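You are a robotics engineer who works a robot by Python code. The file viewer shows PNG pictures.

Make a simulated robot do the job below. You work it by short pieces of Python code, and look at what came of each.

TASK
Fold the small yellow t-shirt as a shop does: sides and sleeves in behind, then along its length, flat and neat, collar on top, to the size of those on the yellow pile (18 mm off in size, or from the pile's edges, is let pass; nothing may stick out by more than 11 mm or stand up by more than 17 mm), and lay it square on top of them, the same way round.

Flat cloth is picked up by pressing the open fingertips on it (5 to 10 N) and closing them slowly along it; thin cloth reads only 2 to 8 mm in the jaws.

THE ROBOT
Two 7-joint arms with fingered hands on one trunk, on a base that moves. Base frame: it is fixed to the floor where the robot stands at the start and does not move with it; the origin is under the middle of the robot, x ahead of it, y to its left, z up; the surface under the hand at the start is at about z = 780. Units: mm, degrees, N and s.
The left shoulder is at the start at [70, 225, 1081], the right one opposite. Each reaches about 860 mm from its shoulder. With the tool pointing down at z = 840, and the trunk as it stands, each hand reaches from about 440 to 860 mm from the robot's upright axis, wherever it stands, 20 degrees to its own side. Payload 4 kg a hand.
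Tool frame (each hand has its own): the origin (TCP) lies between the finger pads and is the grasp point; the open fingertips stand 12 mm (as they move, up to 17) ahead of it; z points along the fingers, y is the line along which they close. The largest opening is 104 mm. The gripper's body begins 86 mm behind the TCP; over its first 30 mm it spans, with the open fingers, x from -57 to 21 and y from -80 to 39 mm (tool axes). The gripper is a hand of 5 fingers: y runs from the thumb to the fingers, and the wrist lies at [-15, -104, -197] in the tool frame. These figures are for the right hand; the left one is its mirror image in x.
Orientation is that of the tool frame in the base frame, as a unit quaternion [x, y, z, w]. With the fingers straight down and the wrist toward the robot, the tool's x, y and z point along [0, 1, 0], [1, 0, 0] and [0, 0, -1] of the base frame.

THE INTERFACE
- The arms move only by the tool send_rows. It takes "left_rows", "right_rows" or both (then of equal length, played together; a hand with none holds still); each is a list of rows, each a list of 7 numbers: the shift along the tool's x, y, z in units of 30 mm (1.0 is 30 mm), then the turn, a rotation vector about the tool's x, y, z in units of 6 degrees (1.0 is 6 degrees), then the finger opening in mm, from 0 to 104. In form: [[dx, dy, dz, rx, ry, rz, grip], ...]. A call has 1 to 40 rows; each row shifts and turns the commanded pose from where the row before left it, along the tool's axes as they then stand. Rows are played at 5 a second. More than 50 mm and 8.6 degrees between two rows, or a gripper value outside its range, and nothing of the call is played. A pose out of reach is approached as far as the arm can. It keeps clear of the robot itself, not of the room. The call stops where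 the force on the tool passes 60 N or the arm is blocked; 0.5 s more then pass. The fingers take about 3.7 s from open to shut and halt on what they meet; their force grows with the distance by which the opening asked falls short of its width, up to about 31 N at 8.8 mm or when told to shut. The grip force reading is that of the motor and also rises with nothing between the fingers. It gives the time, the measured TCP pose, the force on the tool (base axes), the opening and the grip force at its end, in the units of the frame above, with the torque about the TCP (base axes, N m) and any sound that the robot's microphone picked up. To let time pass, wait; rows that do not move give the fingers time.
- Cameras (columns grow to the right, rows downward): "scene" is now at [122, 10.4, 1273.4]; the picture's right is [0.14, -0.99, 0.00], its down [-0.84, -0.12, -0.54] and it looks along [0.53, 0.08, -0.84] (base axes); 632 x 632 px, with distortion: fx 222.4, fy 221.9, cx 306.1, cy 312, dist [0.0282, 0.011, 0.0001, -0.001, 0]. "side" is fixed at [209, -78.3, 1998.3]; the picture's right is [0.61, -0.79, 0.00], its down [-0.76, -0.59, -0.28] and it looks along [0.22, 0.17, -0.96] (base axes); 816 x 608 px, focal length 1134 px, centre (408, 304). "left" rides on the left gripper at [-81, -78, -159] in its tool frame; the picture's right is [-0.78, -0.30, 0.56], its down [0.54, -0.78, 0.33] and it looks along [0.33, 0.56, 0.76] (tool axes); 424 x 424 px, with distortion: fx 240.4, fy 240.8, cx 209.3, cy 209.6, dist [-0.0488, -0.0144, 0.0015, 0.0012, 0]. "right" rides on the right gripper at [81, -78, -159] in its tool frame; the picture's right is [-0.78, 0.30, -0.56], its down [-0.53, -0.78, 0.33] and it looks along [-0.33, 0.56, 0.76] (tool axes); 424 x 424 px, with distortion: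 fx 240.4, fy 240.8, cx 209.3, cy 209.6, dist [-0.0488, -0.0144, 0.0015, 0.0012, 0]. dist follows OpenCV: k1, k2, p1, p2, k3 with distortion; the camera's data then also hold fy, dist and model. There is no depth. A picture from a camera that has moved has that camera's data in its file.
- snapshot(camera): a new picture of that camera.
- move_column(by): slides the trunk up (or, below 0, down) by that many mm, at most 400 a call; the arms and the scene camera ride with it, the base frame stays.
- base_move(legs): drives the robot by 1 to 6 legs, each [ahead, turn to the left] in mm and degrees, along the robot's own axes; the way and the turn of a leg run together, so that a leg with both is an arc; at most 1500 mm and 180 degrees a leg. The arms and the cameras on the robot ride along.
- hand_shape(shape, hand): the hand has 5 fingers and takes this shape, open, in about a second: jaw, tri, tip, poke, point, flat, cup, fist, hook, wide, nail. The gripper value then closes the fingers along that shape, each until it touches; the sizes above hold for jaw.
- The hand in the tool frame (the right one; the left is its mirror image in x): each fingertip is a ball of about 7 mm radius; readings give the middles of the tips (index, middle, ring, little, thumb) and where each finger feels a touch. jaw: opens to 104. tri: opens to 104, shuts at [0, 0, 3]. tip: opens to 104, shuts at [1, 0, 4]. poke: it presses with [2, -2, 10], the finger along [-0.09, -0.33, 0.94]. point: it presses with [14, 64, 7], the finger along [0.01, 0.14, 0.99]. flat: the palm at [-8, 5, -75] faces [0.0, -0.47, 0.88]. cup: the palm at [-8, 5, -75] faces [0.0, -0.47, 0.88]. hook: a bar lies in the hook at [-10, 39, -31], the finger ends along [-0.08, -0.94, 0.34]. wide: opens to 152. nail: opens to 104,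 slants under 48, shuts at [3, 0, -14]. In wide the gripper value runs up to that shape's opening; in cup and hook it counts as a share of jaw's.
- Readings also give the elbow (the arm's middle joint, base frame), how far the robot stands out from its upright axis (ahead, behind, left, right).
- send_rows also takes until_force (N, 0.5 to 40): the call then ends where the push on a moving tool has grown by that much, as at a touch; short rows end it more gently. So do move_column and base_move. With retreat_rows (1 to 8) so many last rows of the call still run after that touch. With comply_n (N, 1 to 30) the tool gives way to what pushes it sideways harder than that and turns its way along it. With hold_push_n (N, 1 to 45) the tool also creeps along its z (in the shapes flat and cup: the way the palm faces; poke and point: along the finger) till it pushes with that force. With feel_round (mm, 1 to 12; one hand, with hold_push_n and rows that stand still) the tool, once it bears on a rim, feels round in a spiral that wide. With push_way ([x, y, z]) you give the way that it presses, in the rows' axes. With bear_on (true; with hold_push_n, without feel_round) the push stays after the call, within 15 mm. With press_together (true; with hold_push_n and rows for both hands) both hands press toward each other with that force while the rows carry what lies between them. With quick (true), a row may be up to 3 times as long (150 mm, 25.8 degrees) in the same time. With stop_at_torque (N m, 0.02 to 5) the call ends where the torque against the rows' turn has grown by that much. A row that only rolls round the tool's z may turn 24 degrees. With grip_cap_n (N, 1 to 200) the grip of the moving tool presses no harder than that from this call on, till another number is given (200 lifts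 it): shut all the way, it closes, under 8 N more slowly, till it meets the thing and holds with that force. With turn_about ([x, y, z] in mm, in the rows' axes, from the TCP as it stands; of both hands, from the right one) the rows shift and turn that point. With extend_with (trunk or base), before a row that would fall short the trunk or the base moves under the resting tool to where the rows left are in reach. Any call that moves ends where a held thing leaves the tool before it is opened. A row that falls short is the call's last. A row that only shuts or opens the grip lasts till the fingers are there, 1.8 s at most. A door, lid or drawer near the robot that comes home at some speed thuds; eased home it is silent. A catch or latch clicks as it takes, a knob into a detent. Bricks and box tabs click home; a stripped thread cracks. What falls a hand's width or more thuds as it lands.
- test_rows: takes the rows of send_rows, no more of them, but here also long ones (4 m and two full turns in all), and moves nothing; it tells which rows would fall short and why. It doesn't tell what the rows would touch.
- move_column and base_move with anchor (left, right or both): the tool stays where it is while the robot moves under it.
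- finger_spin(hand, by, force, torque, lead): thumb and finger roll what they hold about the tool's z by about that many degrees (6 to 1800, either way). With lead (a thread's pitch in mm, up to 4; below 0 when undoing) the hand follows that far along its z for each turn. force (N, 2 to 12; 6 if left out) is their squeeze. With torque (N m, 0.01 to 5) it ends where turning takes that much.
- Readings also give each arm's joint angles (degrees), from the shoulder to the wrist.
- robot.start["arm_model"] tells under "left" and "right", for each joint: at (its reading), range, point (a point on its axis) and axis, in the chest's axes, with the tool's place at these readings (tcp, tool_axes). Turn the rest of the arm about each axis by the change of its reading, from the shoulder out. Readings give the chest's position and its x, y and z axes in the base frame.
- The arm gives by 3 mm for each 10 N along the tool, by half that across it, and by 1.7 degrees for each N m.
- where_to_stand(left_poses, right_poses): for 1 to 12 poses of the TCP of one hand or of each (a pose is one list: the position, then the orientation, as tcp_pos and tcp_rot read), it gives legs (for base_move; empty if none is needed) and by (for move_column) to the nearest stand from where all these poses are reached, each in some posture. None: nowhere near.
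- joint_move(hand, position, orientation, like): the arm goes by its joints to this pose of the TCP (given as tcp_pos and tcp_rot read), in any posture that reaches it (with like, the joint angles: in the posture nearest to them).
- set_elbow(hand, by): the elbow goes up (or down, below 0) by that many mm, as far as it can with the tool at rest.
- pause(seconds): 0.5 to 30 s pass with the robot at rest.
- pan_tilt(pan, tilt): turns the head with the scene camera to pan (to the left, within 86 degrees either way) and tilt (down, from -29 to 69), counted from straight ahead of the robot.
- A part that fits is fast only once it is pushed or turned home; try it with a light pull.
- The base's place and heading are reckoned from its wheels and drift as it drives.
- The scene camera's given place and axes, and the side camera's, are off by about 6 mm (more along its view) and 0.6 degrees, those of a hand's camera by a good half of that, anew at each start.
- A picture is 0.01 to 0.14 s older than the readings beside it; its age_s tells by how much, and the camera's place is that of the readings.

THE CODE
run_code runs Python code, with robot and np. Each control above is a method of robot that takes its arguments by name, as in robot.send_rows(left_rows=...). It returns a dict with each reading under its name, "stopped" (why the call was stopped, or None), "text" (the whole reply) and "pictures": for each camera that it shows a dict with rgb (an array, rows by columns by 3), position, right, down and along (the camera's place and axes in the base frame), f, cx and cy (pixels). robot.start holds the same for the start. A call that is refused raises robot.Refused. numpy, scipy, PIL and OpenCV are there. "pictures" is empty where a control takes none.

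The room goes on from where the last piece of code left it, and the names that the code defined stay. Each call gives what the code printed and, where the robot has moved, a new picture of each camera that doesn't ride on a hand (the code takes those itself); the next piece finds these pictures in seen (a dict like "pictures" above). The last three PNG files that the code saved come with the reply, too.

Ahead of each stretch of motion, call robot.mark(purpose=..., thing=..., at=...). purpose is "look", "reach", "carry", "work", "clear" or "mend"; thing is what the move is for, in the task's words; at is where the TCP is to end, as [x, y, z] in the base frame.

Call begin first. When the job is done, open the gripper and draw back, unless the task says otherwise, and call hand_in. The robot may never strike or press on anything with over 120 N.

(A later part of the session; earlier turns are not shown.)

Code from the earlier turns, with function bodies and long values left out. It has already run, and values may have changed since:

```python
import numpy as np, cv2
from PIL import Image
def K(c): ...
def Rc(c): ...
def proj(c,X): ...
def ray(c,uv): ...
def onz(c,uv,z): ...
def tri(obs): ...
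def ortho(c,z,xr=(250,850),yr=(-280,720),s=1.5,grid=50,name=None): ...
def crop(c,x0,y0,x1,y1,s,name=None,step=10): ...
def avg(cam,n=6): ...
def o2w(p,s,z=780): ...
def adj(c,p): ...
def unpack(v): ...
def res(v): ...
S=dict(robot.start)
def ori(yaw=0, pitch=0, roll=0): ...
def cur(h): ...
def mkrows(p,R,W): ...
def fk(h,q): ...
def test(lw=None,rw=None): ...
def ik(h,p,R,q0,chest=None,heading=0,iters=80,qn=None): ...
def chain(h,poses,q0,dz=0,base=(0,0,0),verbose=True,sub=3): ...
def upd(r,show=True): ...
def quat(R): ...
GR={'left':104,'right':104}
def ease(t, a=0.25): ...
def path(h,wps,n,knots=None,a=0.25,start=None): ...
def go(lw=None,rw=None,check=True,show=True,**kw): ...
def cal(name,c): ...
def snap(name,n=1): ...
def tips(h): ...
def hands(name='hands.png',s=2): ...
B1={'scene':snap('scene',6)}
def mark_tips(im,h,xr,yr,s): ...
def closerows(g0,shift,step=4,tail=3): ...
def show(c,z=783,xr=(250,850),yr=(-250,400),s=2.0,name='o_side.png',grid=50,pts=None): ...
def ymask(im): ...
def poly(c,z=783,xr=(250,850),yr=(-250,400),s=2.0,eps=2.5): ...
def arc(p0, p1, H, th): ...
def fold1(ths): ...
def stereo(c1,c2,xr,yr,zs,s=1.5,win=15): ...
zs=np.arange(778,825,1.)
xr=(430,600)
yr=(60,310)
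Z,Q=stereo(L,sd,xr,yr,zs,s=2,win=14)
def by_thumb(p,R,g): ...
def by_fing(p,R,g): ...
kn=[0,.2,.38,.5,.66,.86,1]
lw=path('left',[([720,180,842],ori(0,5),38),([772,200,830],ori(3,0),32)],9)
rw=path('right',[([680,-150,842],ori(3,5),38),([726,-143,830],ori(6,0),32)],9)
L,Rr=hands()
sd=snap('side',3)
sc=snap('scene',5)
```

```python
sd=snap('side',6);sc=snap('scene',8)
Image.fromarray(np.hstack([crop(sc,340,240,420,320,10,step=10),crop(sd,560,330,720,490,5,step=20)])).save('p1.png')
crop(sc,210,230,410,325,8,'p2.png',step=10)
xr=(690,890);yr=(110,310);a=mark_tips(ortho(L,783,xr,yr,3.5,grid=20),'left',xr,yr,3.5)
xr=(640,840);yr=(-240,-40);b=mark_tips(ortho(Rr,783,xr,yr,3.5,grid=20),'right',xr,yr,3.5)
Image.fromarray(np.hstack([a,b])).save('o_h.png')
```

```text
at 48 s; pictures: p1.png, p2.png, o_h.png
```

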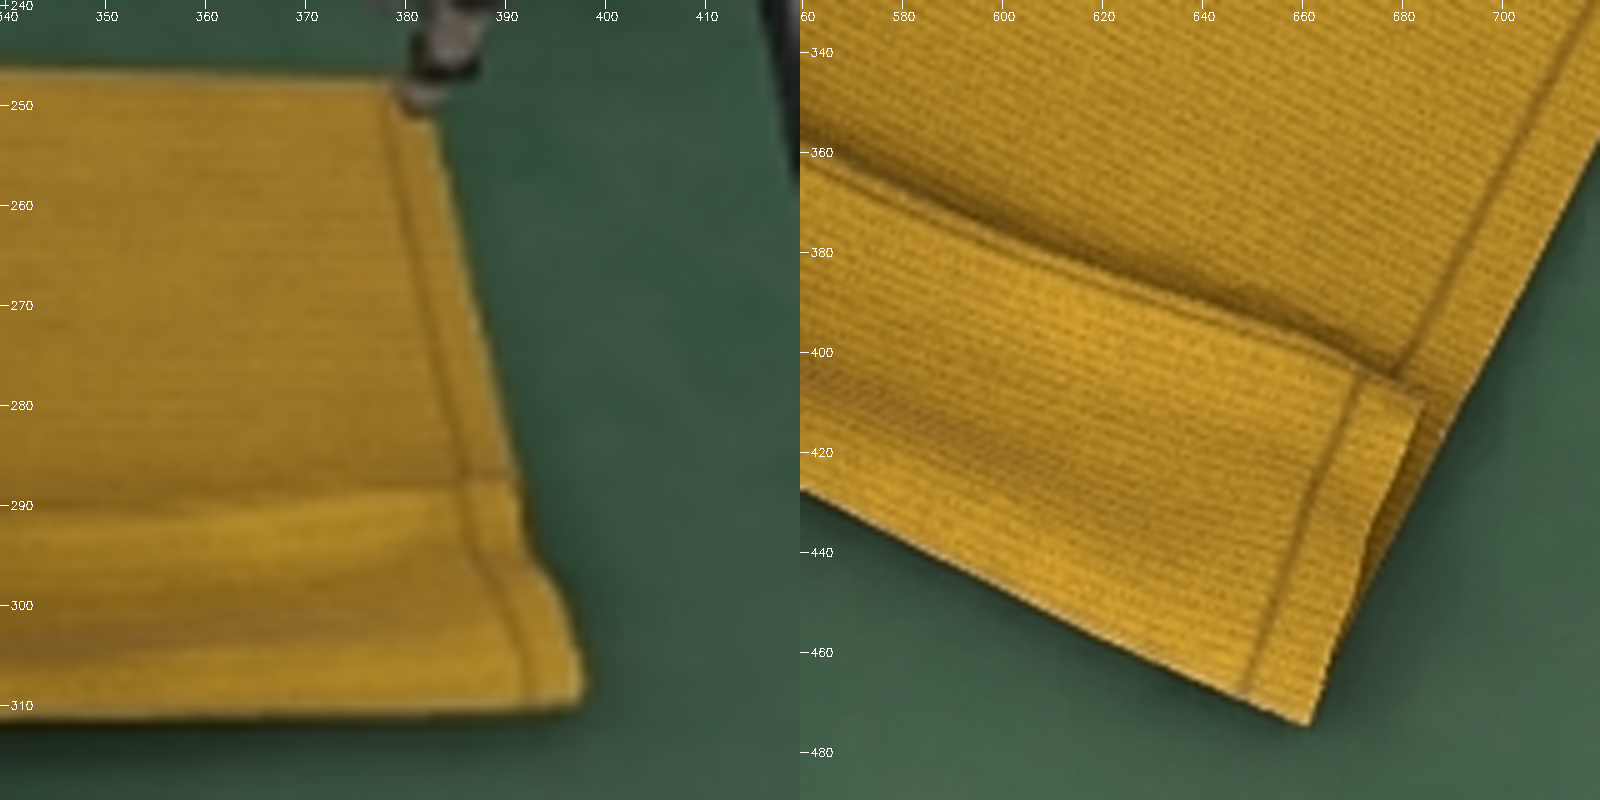

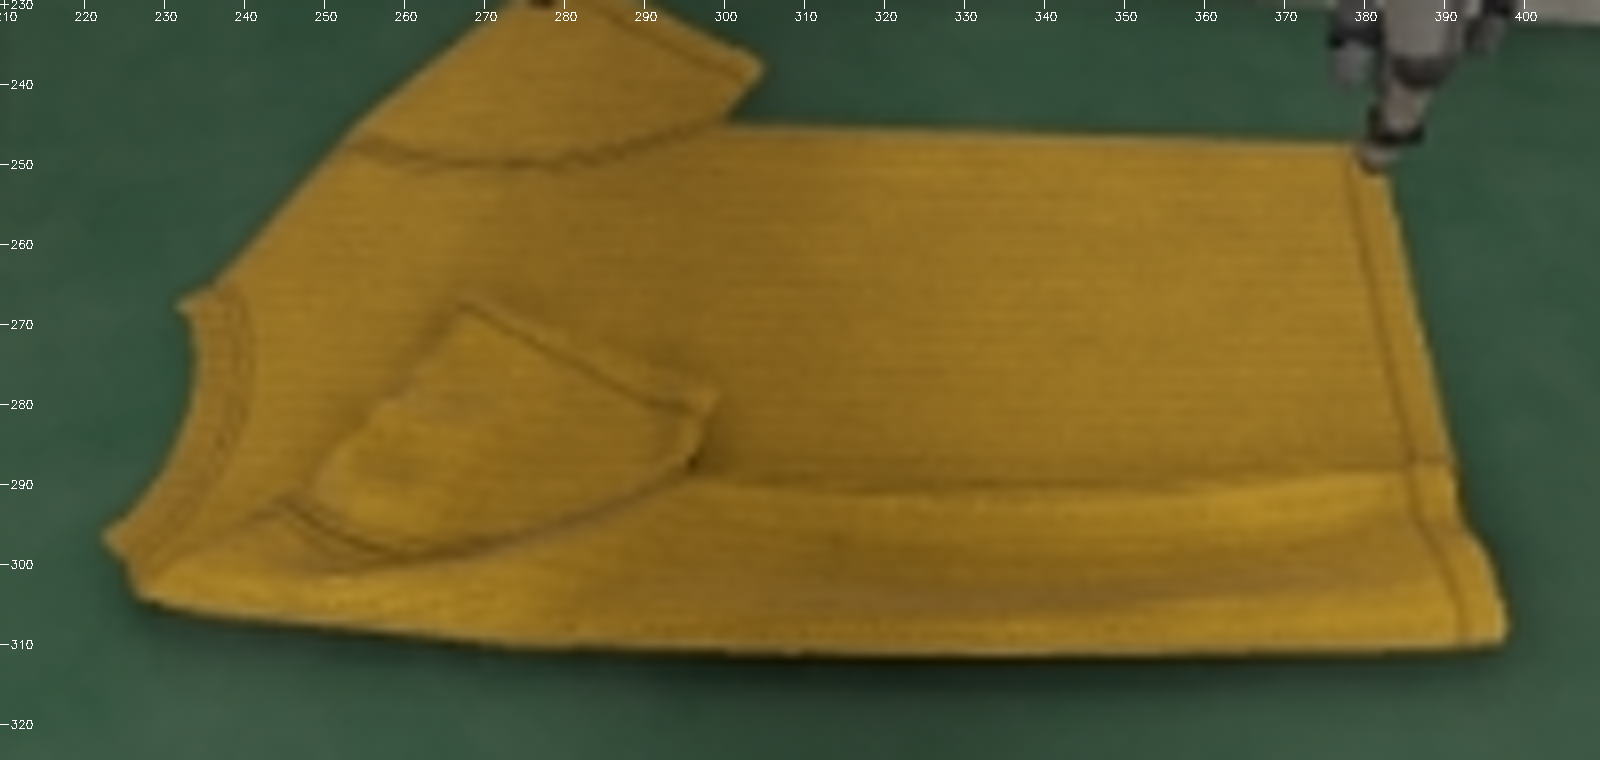

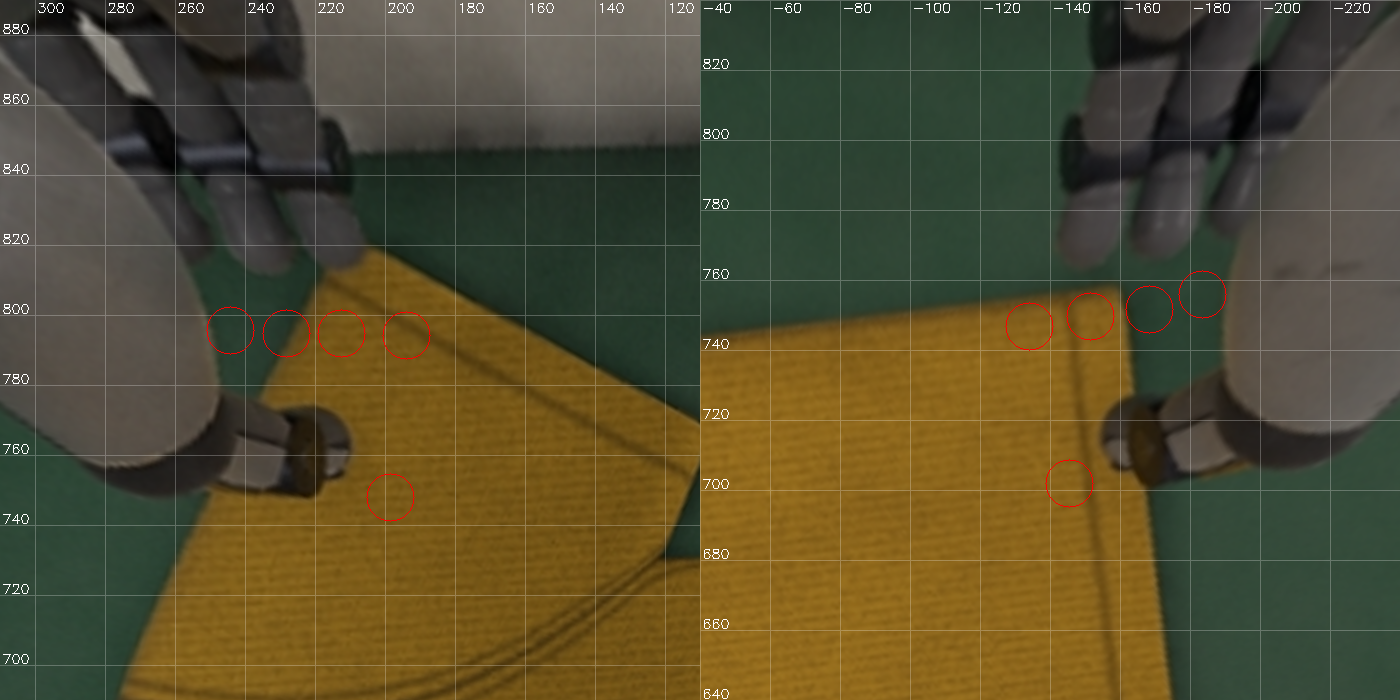

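```python
def edge_match(c1,pl1,c2,pl2,zs=np.arange(775,830,0.25)):
    pl2=np.array(pl2,float); D=np.concatenate([np.linspace(pl2[i],pl2[i+1],40) for i in range(len(pl2)-1)])
    for uv in pl1:
        X=np.array([onz(c1,uv,z) for z in zs]); U=proj(c2,X); d=np.linalg.norm(U[:,None]-D[None],axis=2).min(1); k=d.argmin(); print(uv,X[k].round(1),round(d[k],2))
print('flat hem'); edge_match(sc,[(384.3,256),(387.5,270),(389.8,280)],sd,[(740,320),(719.5,359),(688,418)])
print('flap hem'); edge_match(sc,[(391,288),(391.7,292),(392.6,295.3),(395.3,299),(397,304),(397.8,308),(397.3,309.8)],sd,[(684.5,410),(678,425),(673,437),(668,455),(664,466),(661.5,475)])
print('stitch'); edge_match(sc,[(385.7,288),(386.2,292),(387,295),(390,299),(392,304),(392.5,308)],sd,[(671.5,404),(664,422),(659,434),(654,452),(650,464),(648.5,469)])
print(tri([(sc,(390.8,287.3)),(sd,(684.5,410))]))
print(tri([(sc,(299,277.5)),(sd,(479,271))]),tri([(sc,(296.3,288)),(sd,(457,294))]),tri([(sc,(222.3,296.7)),(sd,(281.5,229))]))
print('near silhouettes'); 
for u in (240,270,300,330,360,390):
    col=sc['rgb'][298:318,u].astype(float); g=col[:,0]-col[:,2]; k=np.argmin(np.diff(g)); print(u,298+k+.5,onz(sc,(u,298+k+.5),790).round(1))
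```

```text
flat hem
(384.3, 256) [ 695.4 -160.4  801.5] 7.05
(387.5, 270) [ 653.4 -174.3  783.5] 0.02
(389.8, 280) [ 610.4 -178.8  785.2] 0.32
flap hem
(391, 288) [ 567.1 -175.8  798.8] 0.01
(391.7, 292) [ 556.  -178.5  794.5] 0.03
(392.6, 295.3) [ 545.2 -180.9  793.2] 0.09
(395.3, 299) [ 528.2 -185.3  799.2] 0.15
(397, 304) [ 513.7 -190.   796.2] 0.06
(397.8, 308) [ 504.8 -193.7  790.2] 0.09
(397.3, 309.8) [ 504.6 -195.3  781.8] 0.06
stitch
(385.7, 288) [ 565.4 -160.9  798. ] 0.09
(386.2, 292) [ 555.9 -163.8  791.8] 0.06
(387, 295) [ 545.9 -166.   790.8] 0.08
(390, 299) [ 525.1 -170.3  800.2] 0.04
(392, 304) [ 509.8 -175.5  798.5] 0.05
(392.5, 308) [ 502.1 -179.   790.8] 0.03
(array([ 573.21066722, -175.78792086,  795.30267648]), [array([-0.3, -0.2]), array([0.4, 0.8])])
(array([564.35261021,  94.0982307 , 799.46805336]), [array([0.2, 0. ]), array([-0.5, -0.4])]) (array([530.44633731,  97.70260909, 790.70754917]), [array([-0.1, -0. ]), array([0.3, 0.2])]) (array([473.7455619 , 305.62620273, 778.75613727]), [array([ 0.1, -0. ]), array([-0.2, -0. ])])
near silhouettes
240 306.5 [441.4 239.9 790. ]
270 309.5 [444.6 155.8 790. ]
300 310.5 [454.3  73.6 790. ]
330 311.5 [463.9  -8.6 790. ]
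360 310.5 [480.1 -90.2 790. ]
390 310.5 [ 493.1 -172.   790. ]
at 48 s; pictures: none, as the robot has not moved
```

```python
robot.mark(purpose='reach',thing='far sleeve and hem corner of the yellow t-shirt',at=[784,200,793])
lw=path('left',[([783,200,808],ori(6),32),([784,200,796],ori(6),32)],5,a=0.3);rw=path('right',[([729,-142,808],ori(6),32),([729,-142,796],ori(6),32)],5,a=0.3)
r=go(lw,rw)
z=[[0,0,0,0,0,0,32]]*4
r=upd(robot.send_rows(left_rows=z,right_rows=z,hold_push_n=7))
pressL,pressR=tips('left'),tips('right'); print(pressL.round(1),pressR.round(1))
ok=all(4<S[h+'_contact_force'][2]<14 for h in('left','right'))
if ok:
    rows=closerows(32,-17,tail=0)+[[0,-2/30,0,0,0,0,0]]*2+[[0,0,0,0,0,0,0]]
    r=upd(robot.send_rows(left_rows=rows,right_rows=rows,hold_push_n=7)); GR['left']=GR['right']=0
    print(S['left_fingertips'],S['right_fingertips'])
L,Rr=hands();sd=snap('side',3); show(sd,z=784);
```

```text
t 49.5 stopped: None chest [0.3, 0.0, 1111.3]
   left [784.1, 199.4, 796.2] [0.8, 0.5, 1.8] 32.9 0.0 [74.6, 15.6, -75.6, 37.2, 53.2, -51.6, 34.5]
   right [728.9, -141.5, 795.9] [-0.8, 0.8, 0.2] 32.9 0.0 [72.9, 23.1, -79.6, 60.9, 52.1, -55.0, 38.9]
t 50.5 stopped: None chest [-0.9, 0.1, 1111.5]
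   left [783.7, 199.6, 793.4] [0.4, 0.4, 4.1] 32.9 0.1 [74.3, 15.3, -75.5, 36.5, 53.1, -51.1, 34.3]
   right [729.1, -141.4, 792.7] [-0.2, -0.1, 8.1] 33.5 0.1 [72.6, 22.8, -79.5, 60.1, 52.0, -54.5, 38.7]
[[808.4 196.2 789.8]
 [806.3 212.8 790.4]
 [804.9 229.3 792.6]
 [804.8 245.2 805.2]
 [759.9 197.  790.3]] [[ 750.4 -132.8  788.9]
 [ 753.3 -150.2  788.4]
 [ 755.2 -167.   792.6]
 [ 759.5 -182.   804.2]
 [ 705.5 -144.   789.7]]
t 53.7 stopped: stopped in row 11 (left hand): the held thing left the tool; the commanded pose is now the measured one chest [-0.4, 0.1, 1111.2]
   left [763.0, 197.1, 791.9] [-0.4, 0.7, 4.6] 0.5 31.1 [72.8, 20.6, -76.2, 48.3, 49.8, -54.4, 41.1]
   right [709.6, -142.4, 792.6] [0.3, 1.1, 1.3] 2.4 30.9 [71.3, 26.6, -79.4, 68.3, 48.9, -55.9, 43.4]
[[-6.8, 4.2, 3.2], [11.1, 2.9, 0.7], [28.3, 3.5, 1.5], [42.3, 4.2, -12.2], [1.1, 11.0, -4.6]] [[6.0, 8.5, 4.8], [-11.1, 7.7, 3.1], [-28.7, 3.9, -0.2], [-42.1, 5.8, -12.4], [-1.3, 1.3, -1.0]]
at 54 s; pictures: scene, side, hands.png, o_side.png
```

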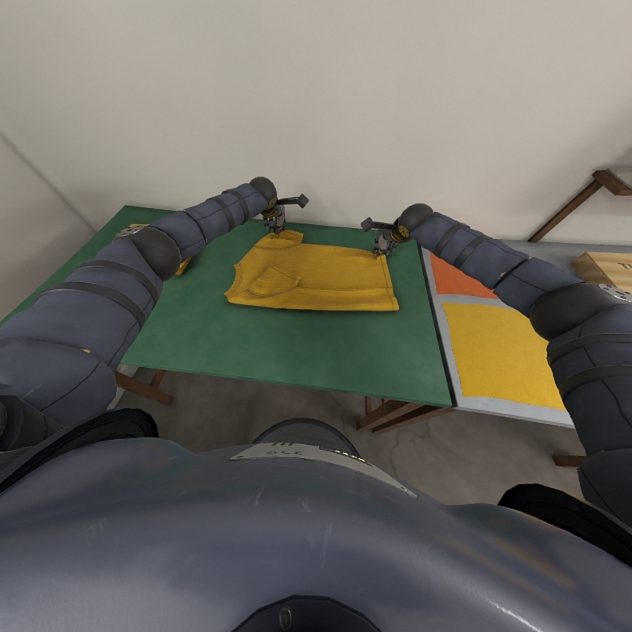

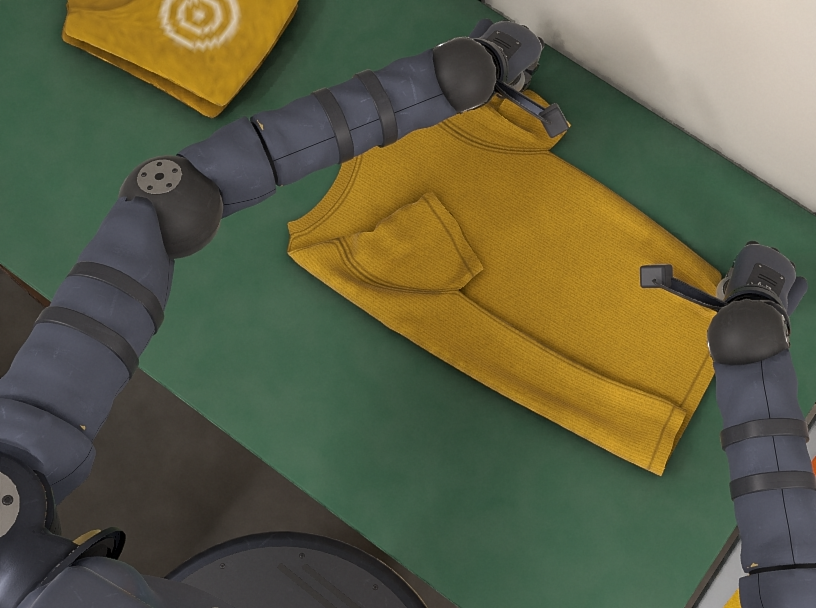

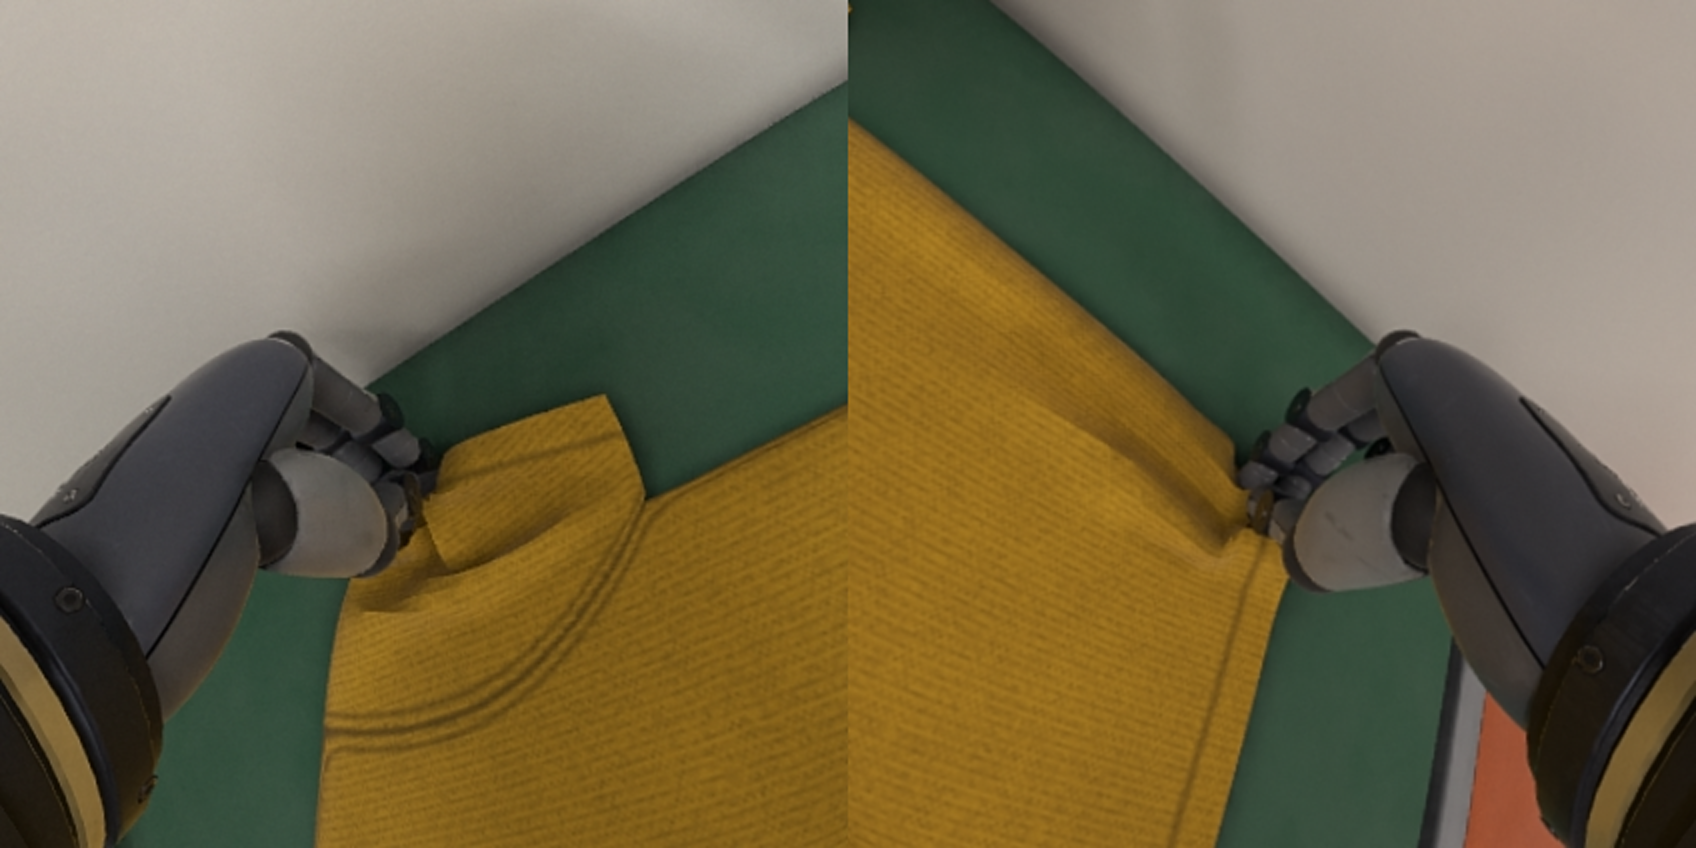

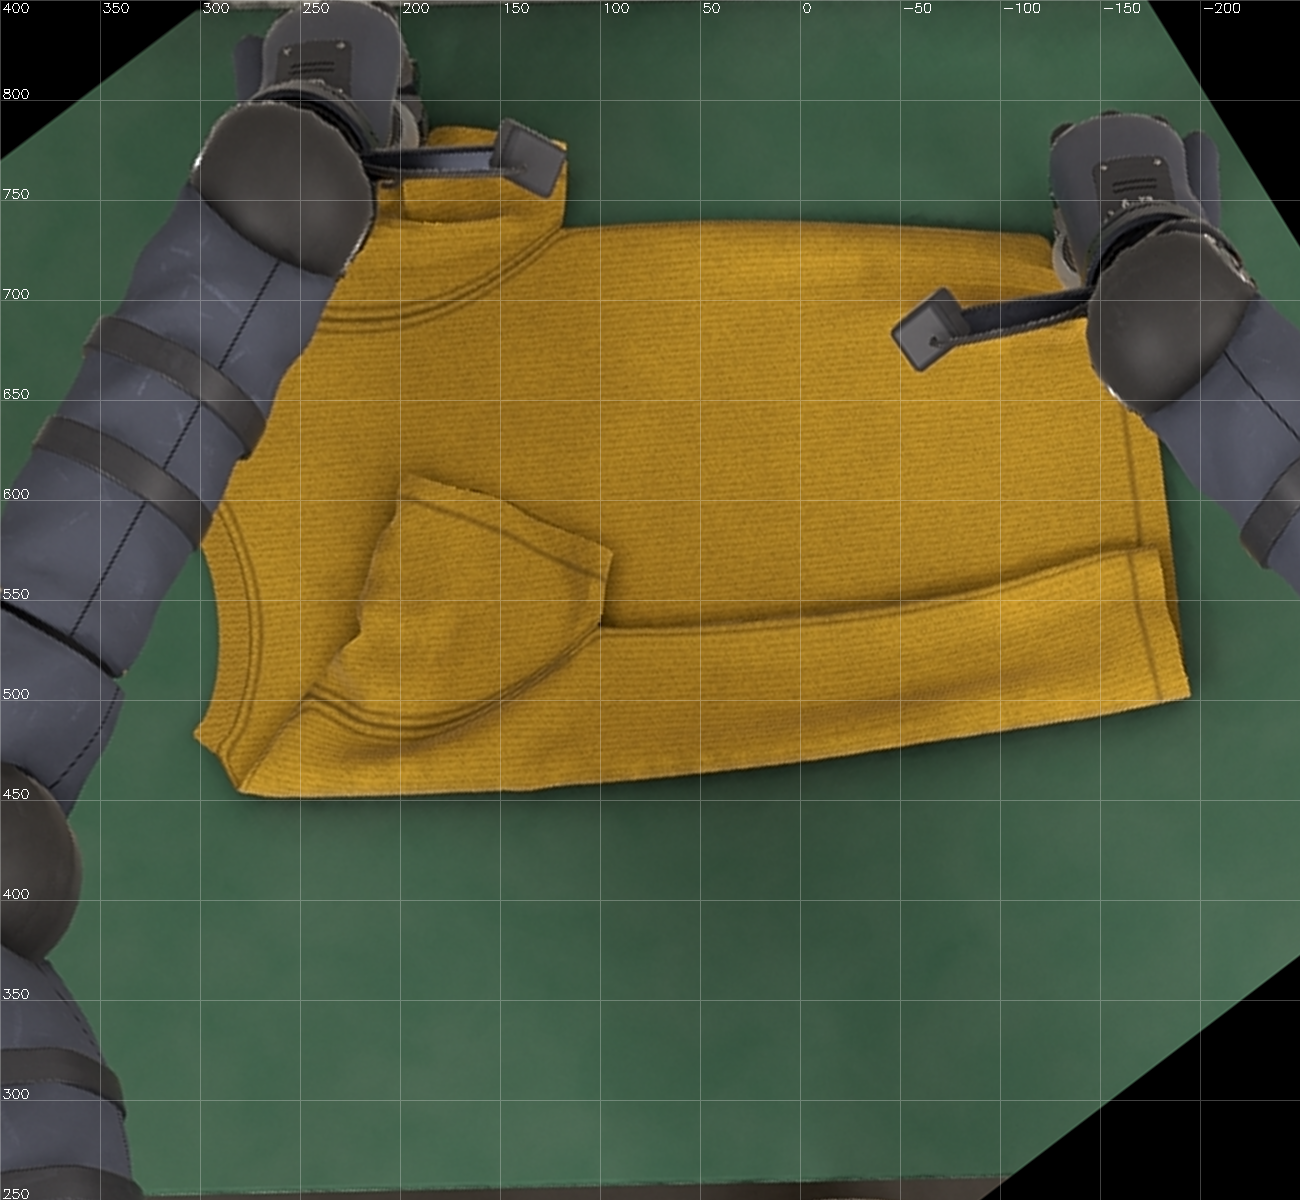

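```python
pl0,_=cur('left');pr0,_=cur('right')
pl1=[547,178,814];pr1=[641,-147,806]
def fold2(ths):
    lw=[(arc(pl0,pl1,78,t),ori(5,30*(t/np.pi)**1.0),0) for t in ths]
    rw=[(arc(pr0,pr1,20,t),ori(5,30*(t/np.pi)**1.0),0) for t in ths]
    return lw,rw
robot.mark(purpose='work',thing='far side and sleeve of the yellow t-shirt',at=pl1)
lw,rw=fold2(np.pi*0.5*ease(np.arange(1,12)/11,0.2))
r=go(lw,rw)
L,Rr=hands(); sd=snap('side',2); show(sd,z=786);
```

```text
t 54.4 stopped: stopped in row 1 (left hand): the held thing left the tool; the commanded pose is now the measured one chest [-0.1, 0.2, 1111.2]
   left [762.5, 197.1, 792.8] [-0.7, 0.5, 3.3] 0.3 30.9 [72.8, 20.9, -76.1, 48.8, 50.0, -54.4, 40.6]
   right [710.0, -142.9, 792.9] [0.3, 0.4, 2.8] 1.1 31.0 [71.4, 26.5, -79.3, 68.2, 48.6, -56.5, 44.0]
at 54 s; pictures: scene, side, hands.png, o_side.png
```

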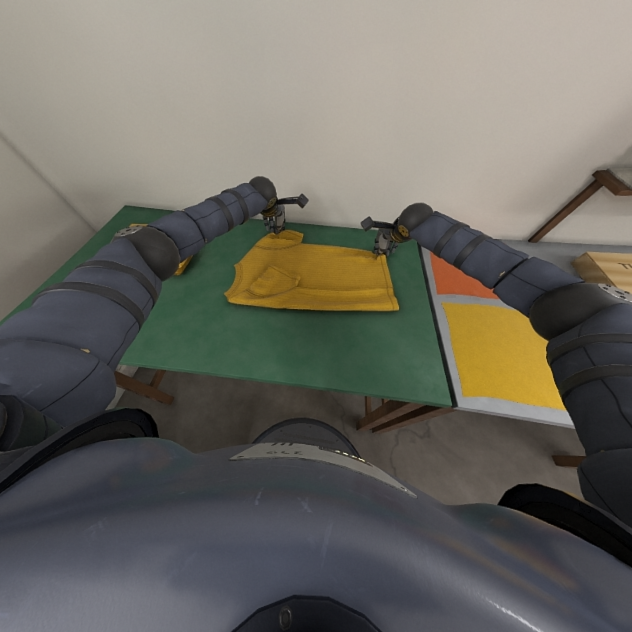

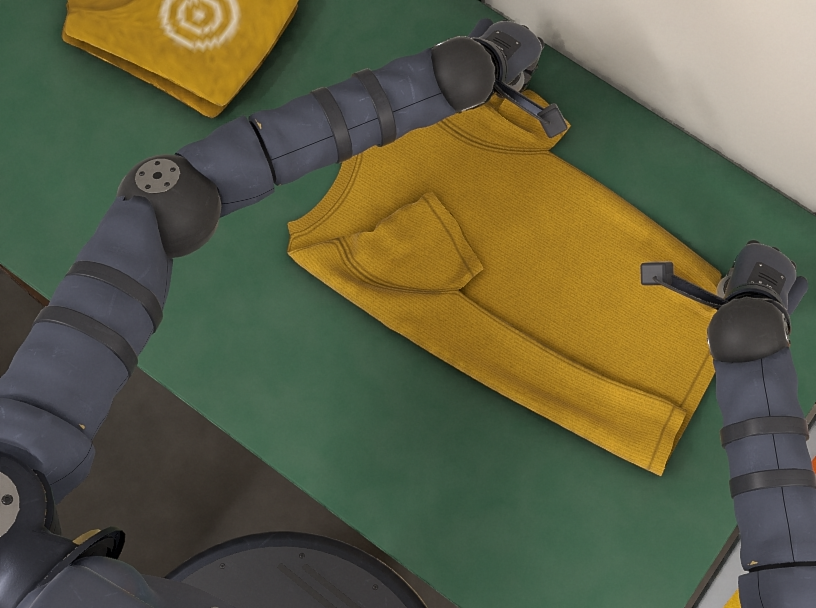

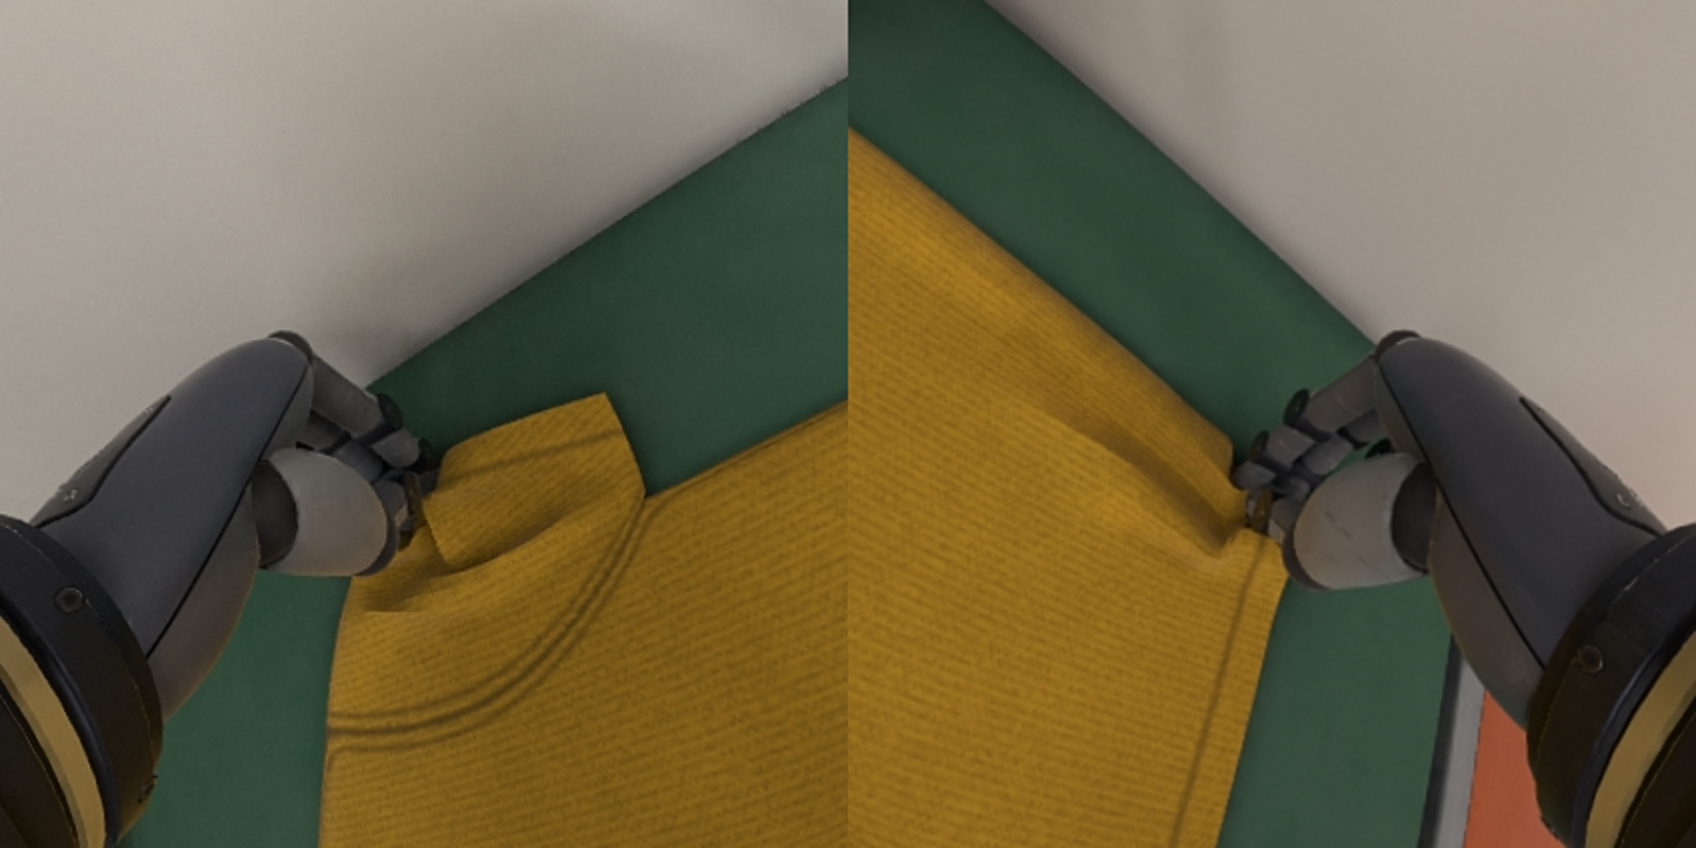

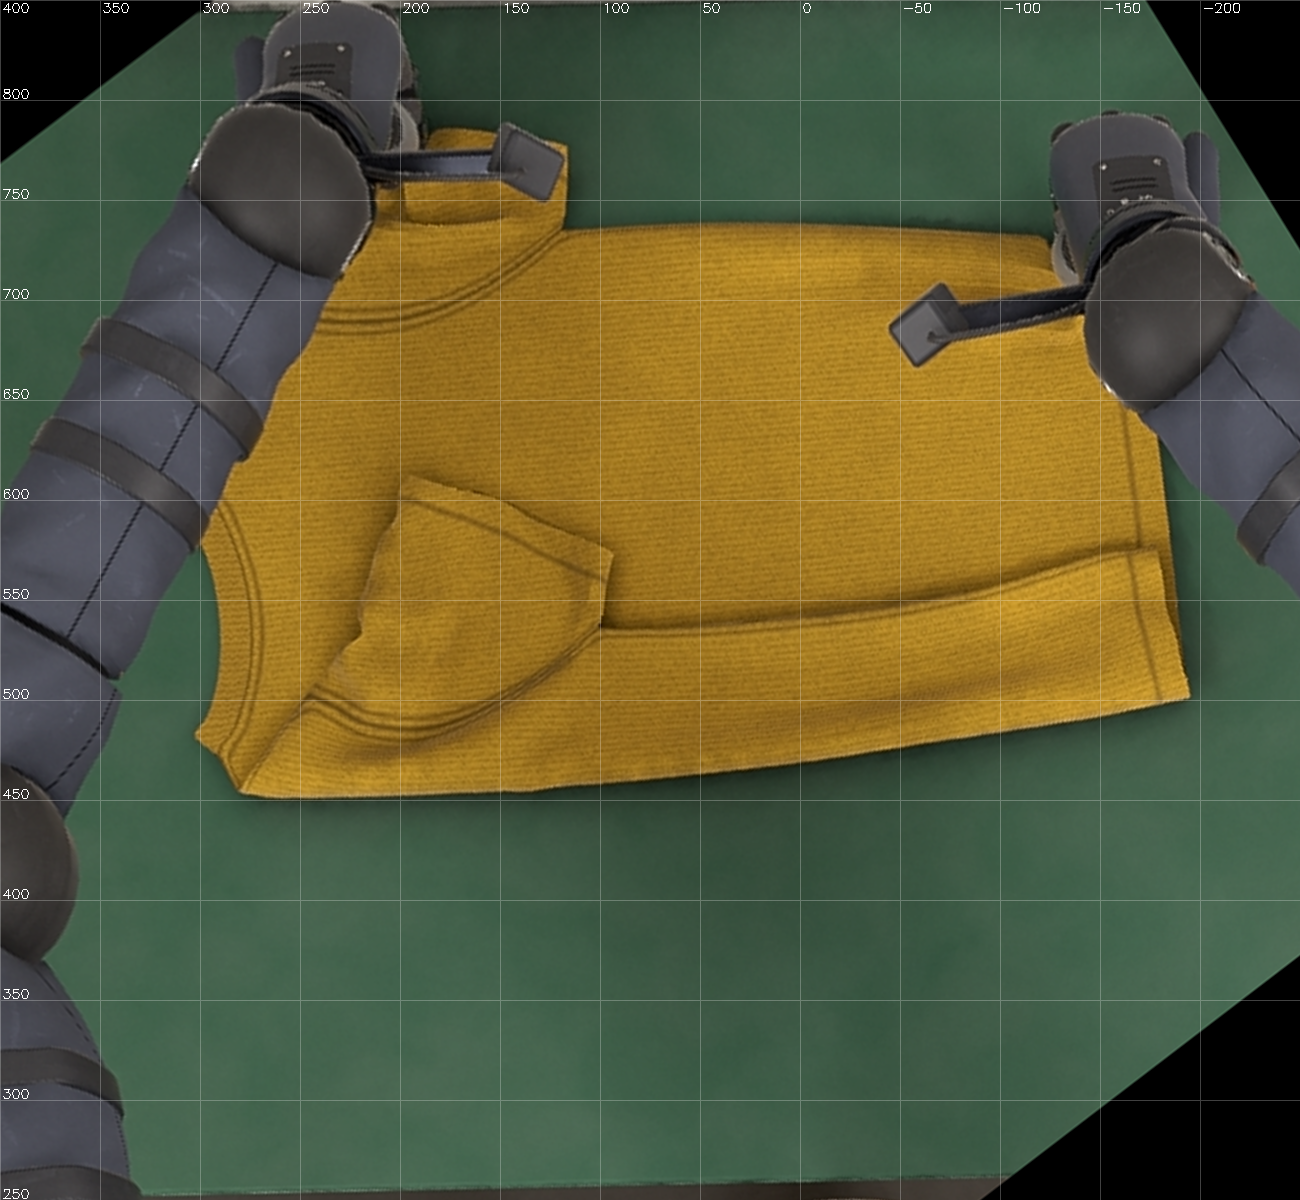

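```python
lw,rw=fold2(np.pi*0.5*ease(np.arange(1,12)/11,0.2))
r=go(lw,rw)
L,Rr=hands(); sd=snap('side',2); show(sd,z=786);
```

```text
t 57.1 stopped: None chest [0.2, -0.0, 1110.5]
   left [655.3, 187.6, 881.0] [1.2, 1.4, -0.7] 4.6 0.0 [71.0, 42.8, -76.1, 100.8, 29.2, -69.8, 68.6]
   right [675.9, -144.6, 818.9] [0.4, 0.2, -0.4] 0.8 31.1 [66.0, 37.0, -78.0, 91.3, 26.7, -56.1, 62.6]
at 57 s; pictures: scene, side, hands.png, o_side.png
```

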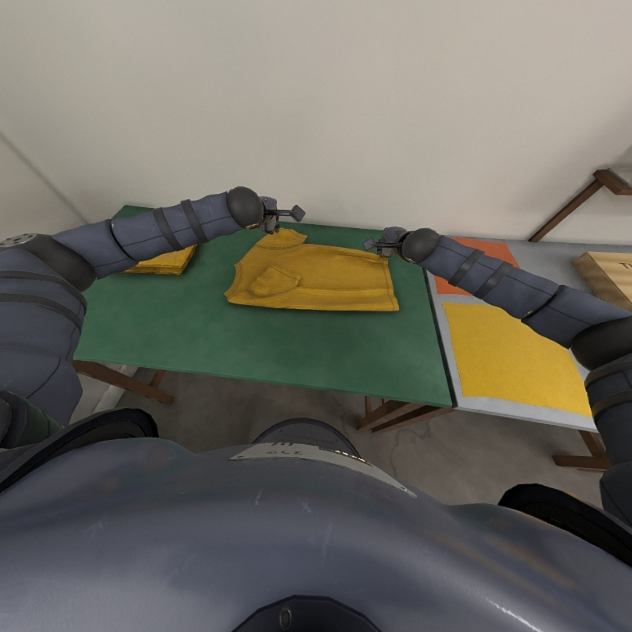

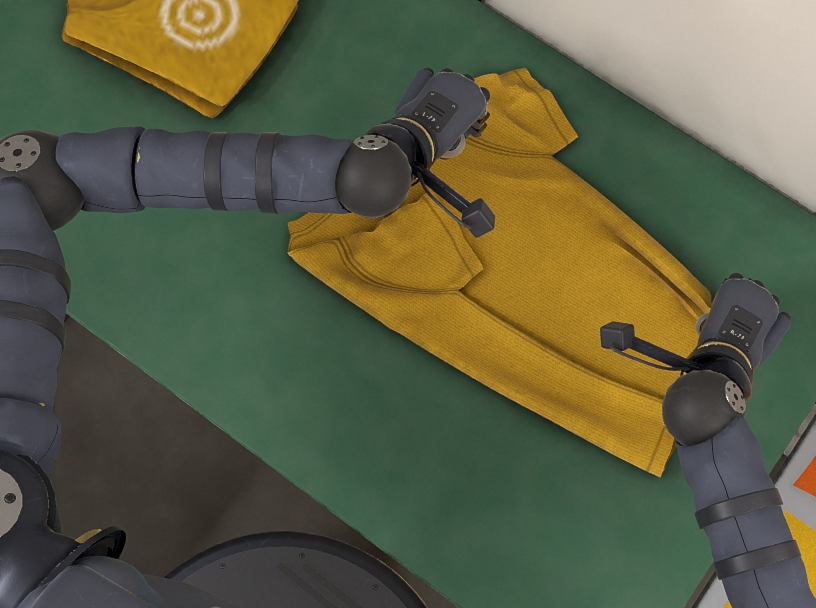

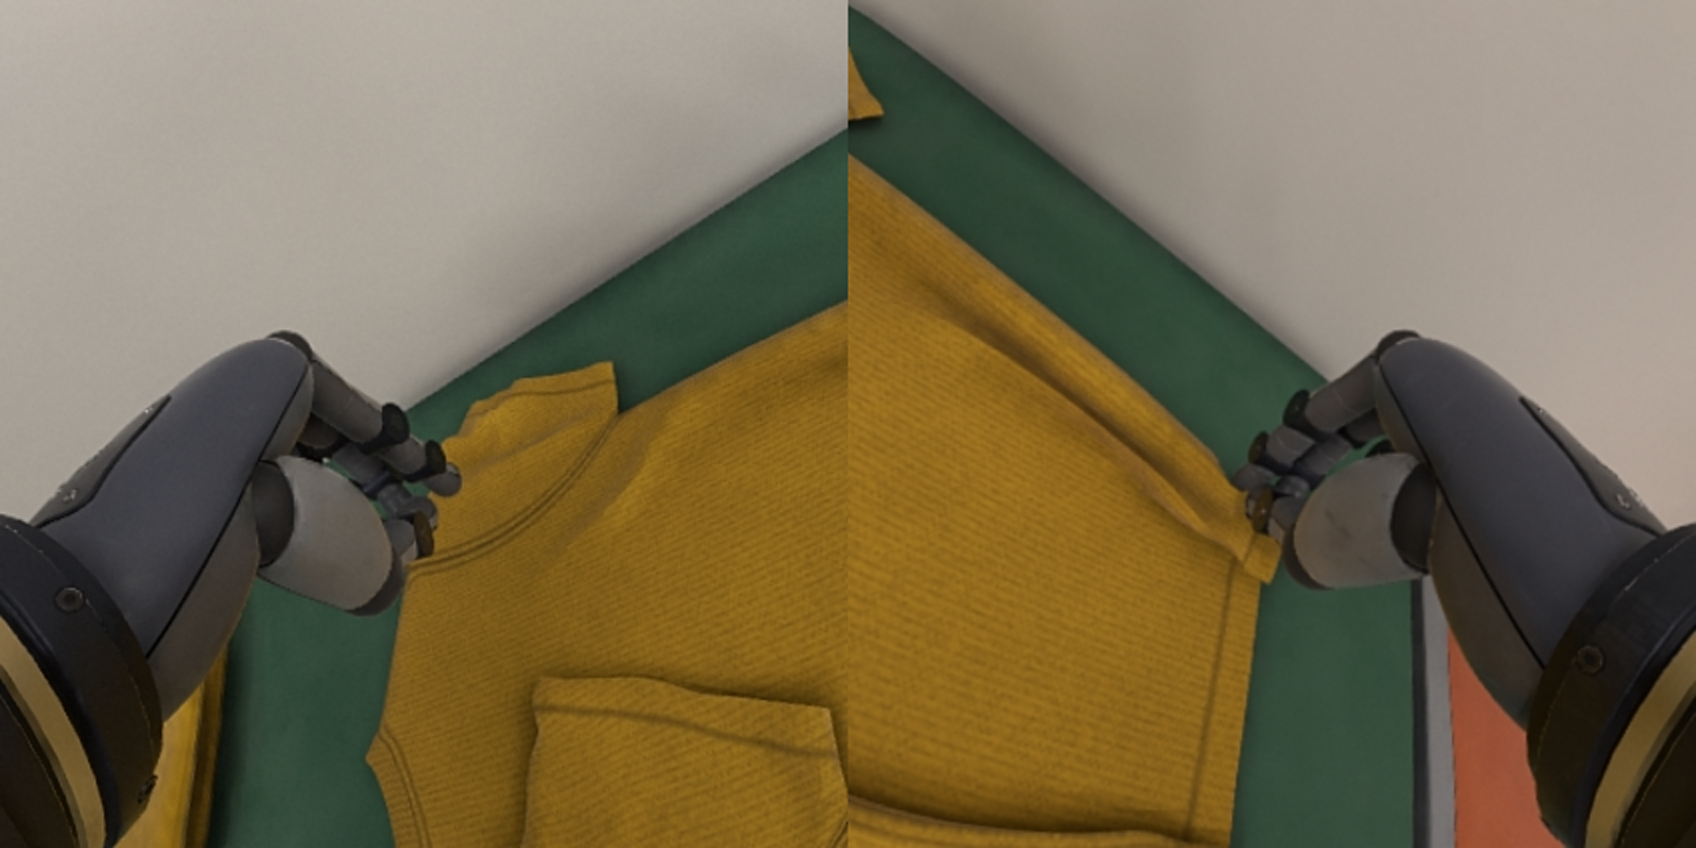

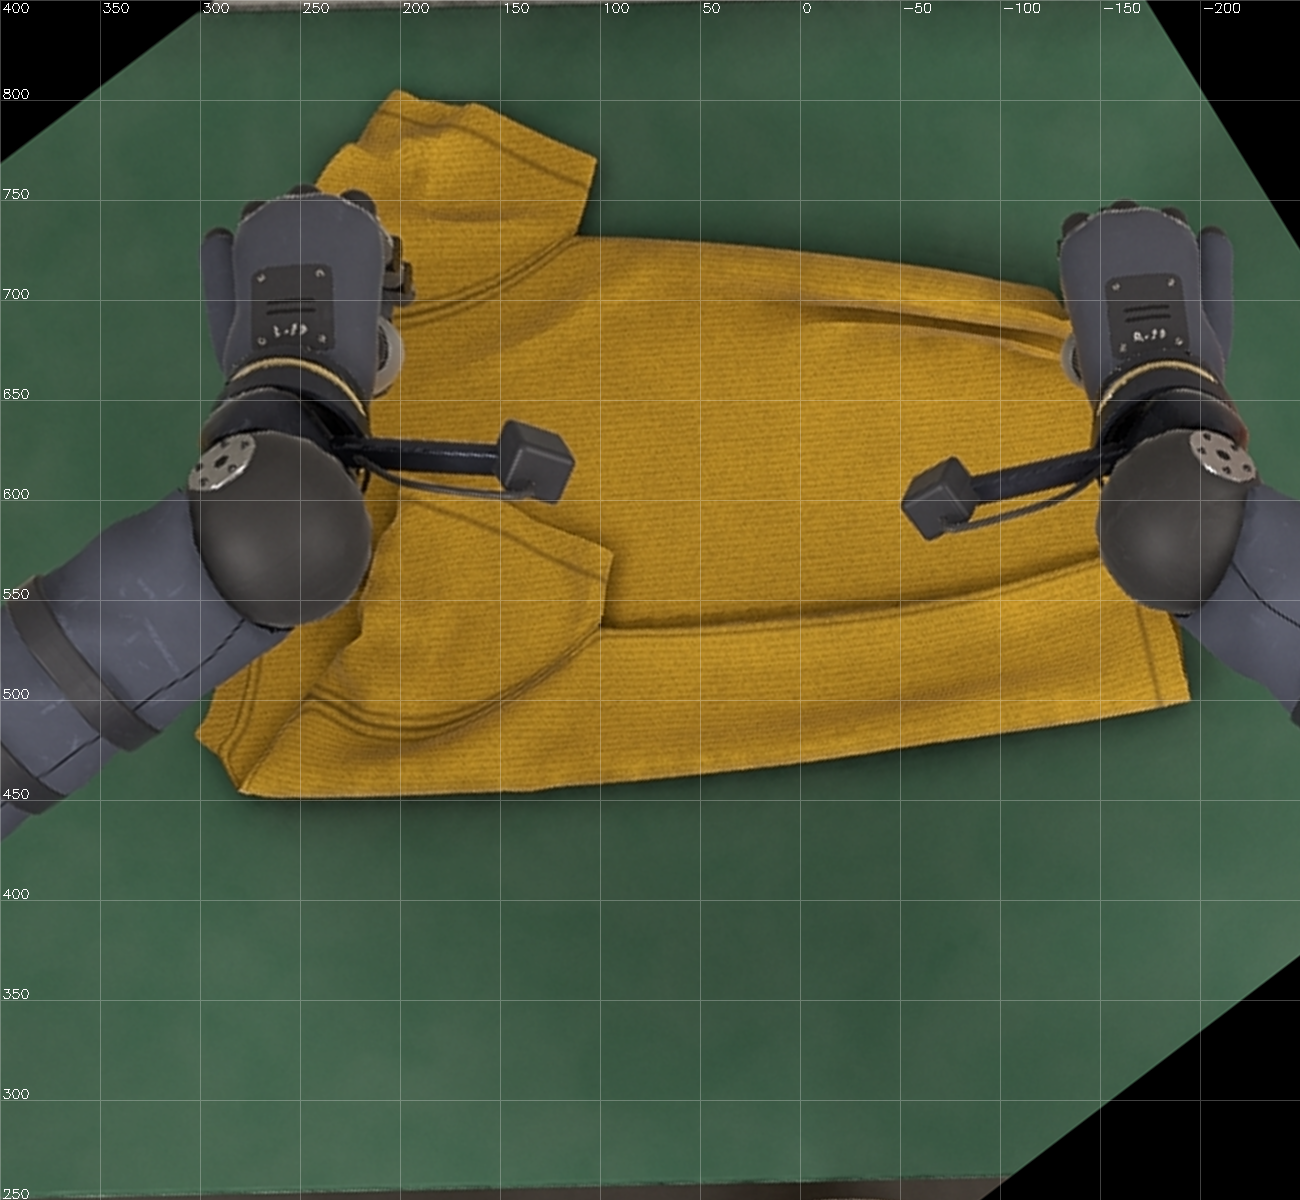

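```python
robot.mark(purpose='mend',thing='far sleeve of the yellow t-shirt',at=[768,188,815])
GR['left']=5
lw=path('left',[([735,188,850],ori(3,5),32),([768,188,818],ori(2,0),34)],9)
r=go(lw,None)
L,Rr=hands(); sd=snap('side',3)
xr=(670,870);yr=(80,280);a=mark_tips(ortho(L,785,xr,yr,3.5,grid=20),'left',xr,yr,3.5)
Image.fromarray(np.hstack([a,crop(Rr,120,180,260,320,5,step=20)])).save('o_h.png')
print(S['left_fingertips'],S['right_fingertips'])
```

```text
t 59.4 stopped: None chest [0.3, 0.1, 1111.5]
   left [767.7, 187.9, 817.9] [0.0, 0.5, 1.7] 33.5 0.0 [74.9, 20.0, -74.8, 47.7, 53.1, -55.9, 34.8]
   right [676.0, -144.4, 819.0] [0.3, -0.2, -0.7] 0.8 30.8 [65.9, 37.0, -78.0, 91.1, 26.6, -56.0, 62.7]
[[-5.9, 23.3, 4.3], [11.0, 24.2, 5.0], [28.0, 24.8, 0.7], [42.5, 26.7, -12.2], [-0.1, -25.7, 2.6]] [[6.5, 8.8, 3.3], [-11.5, 8.5, 4.4], [-28.1, 2.1, 0.8], [-42.0, 4.8, -11.9], [-1.0, 1.8, -1.0]]
at 59 s; pictures: scene, side, hands.png, o_h.png
```

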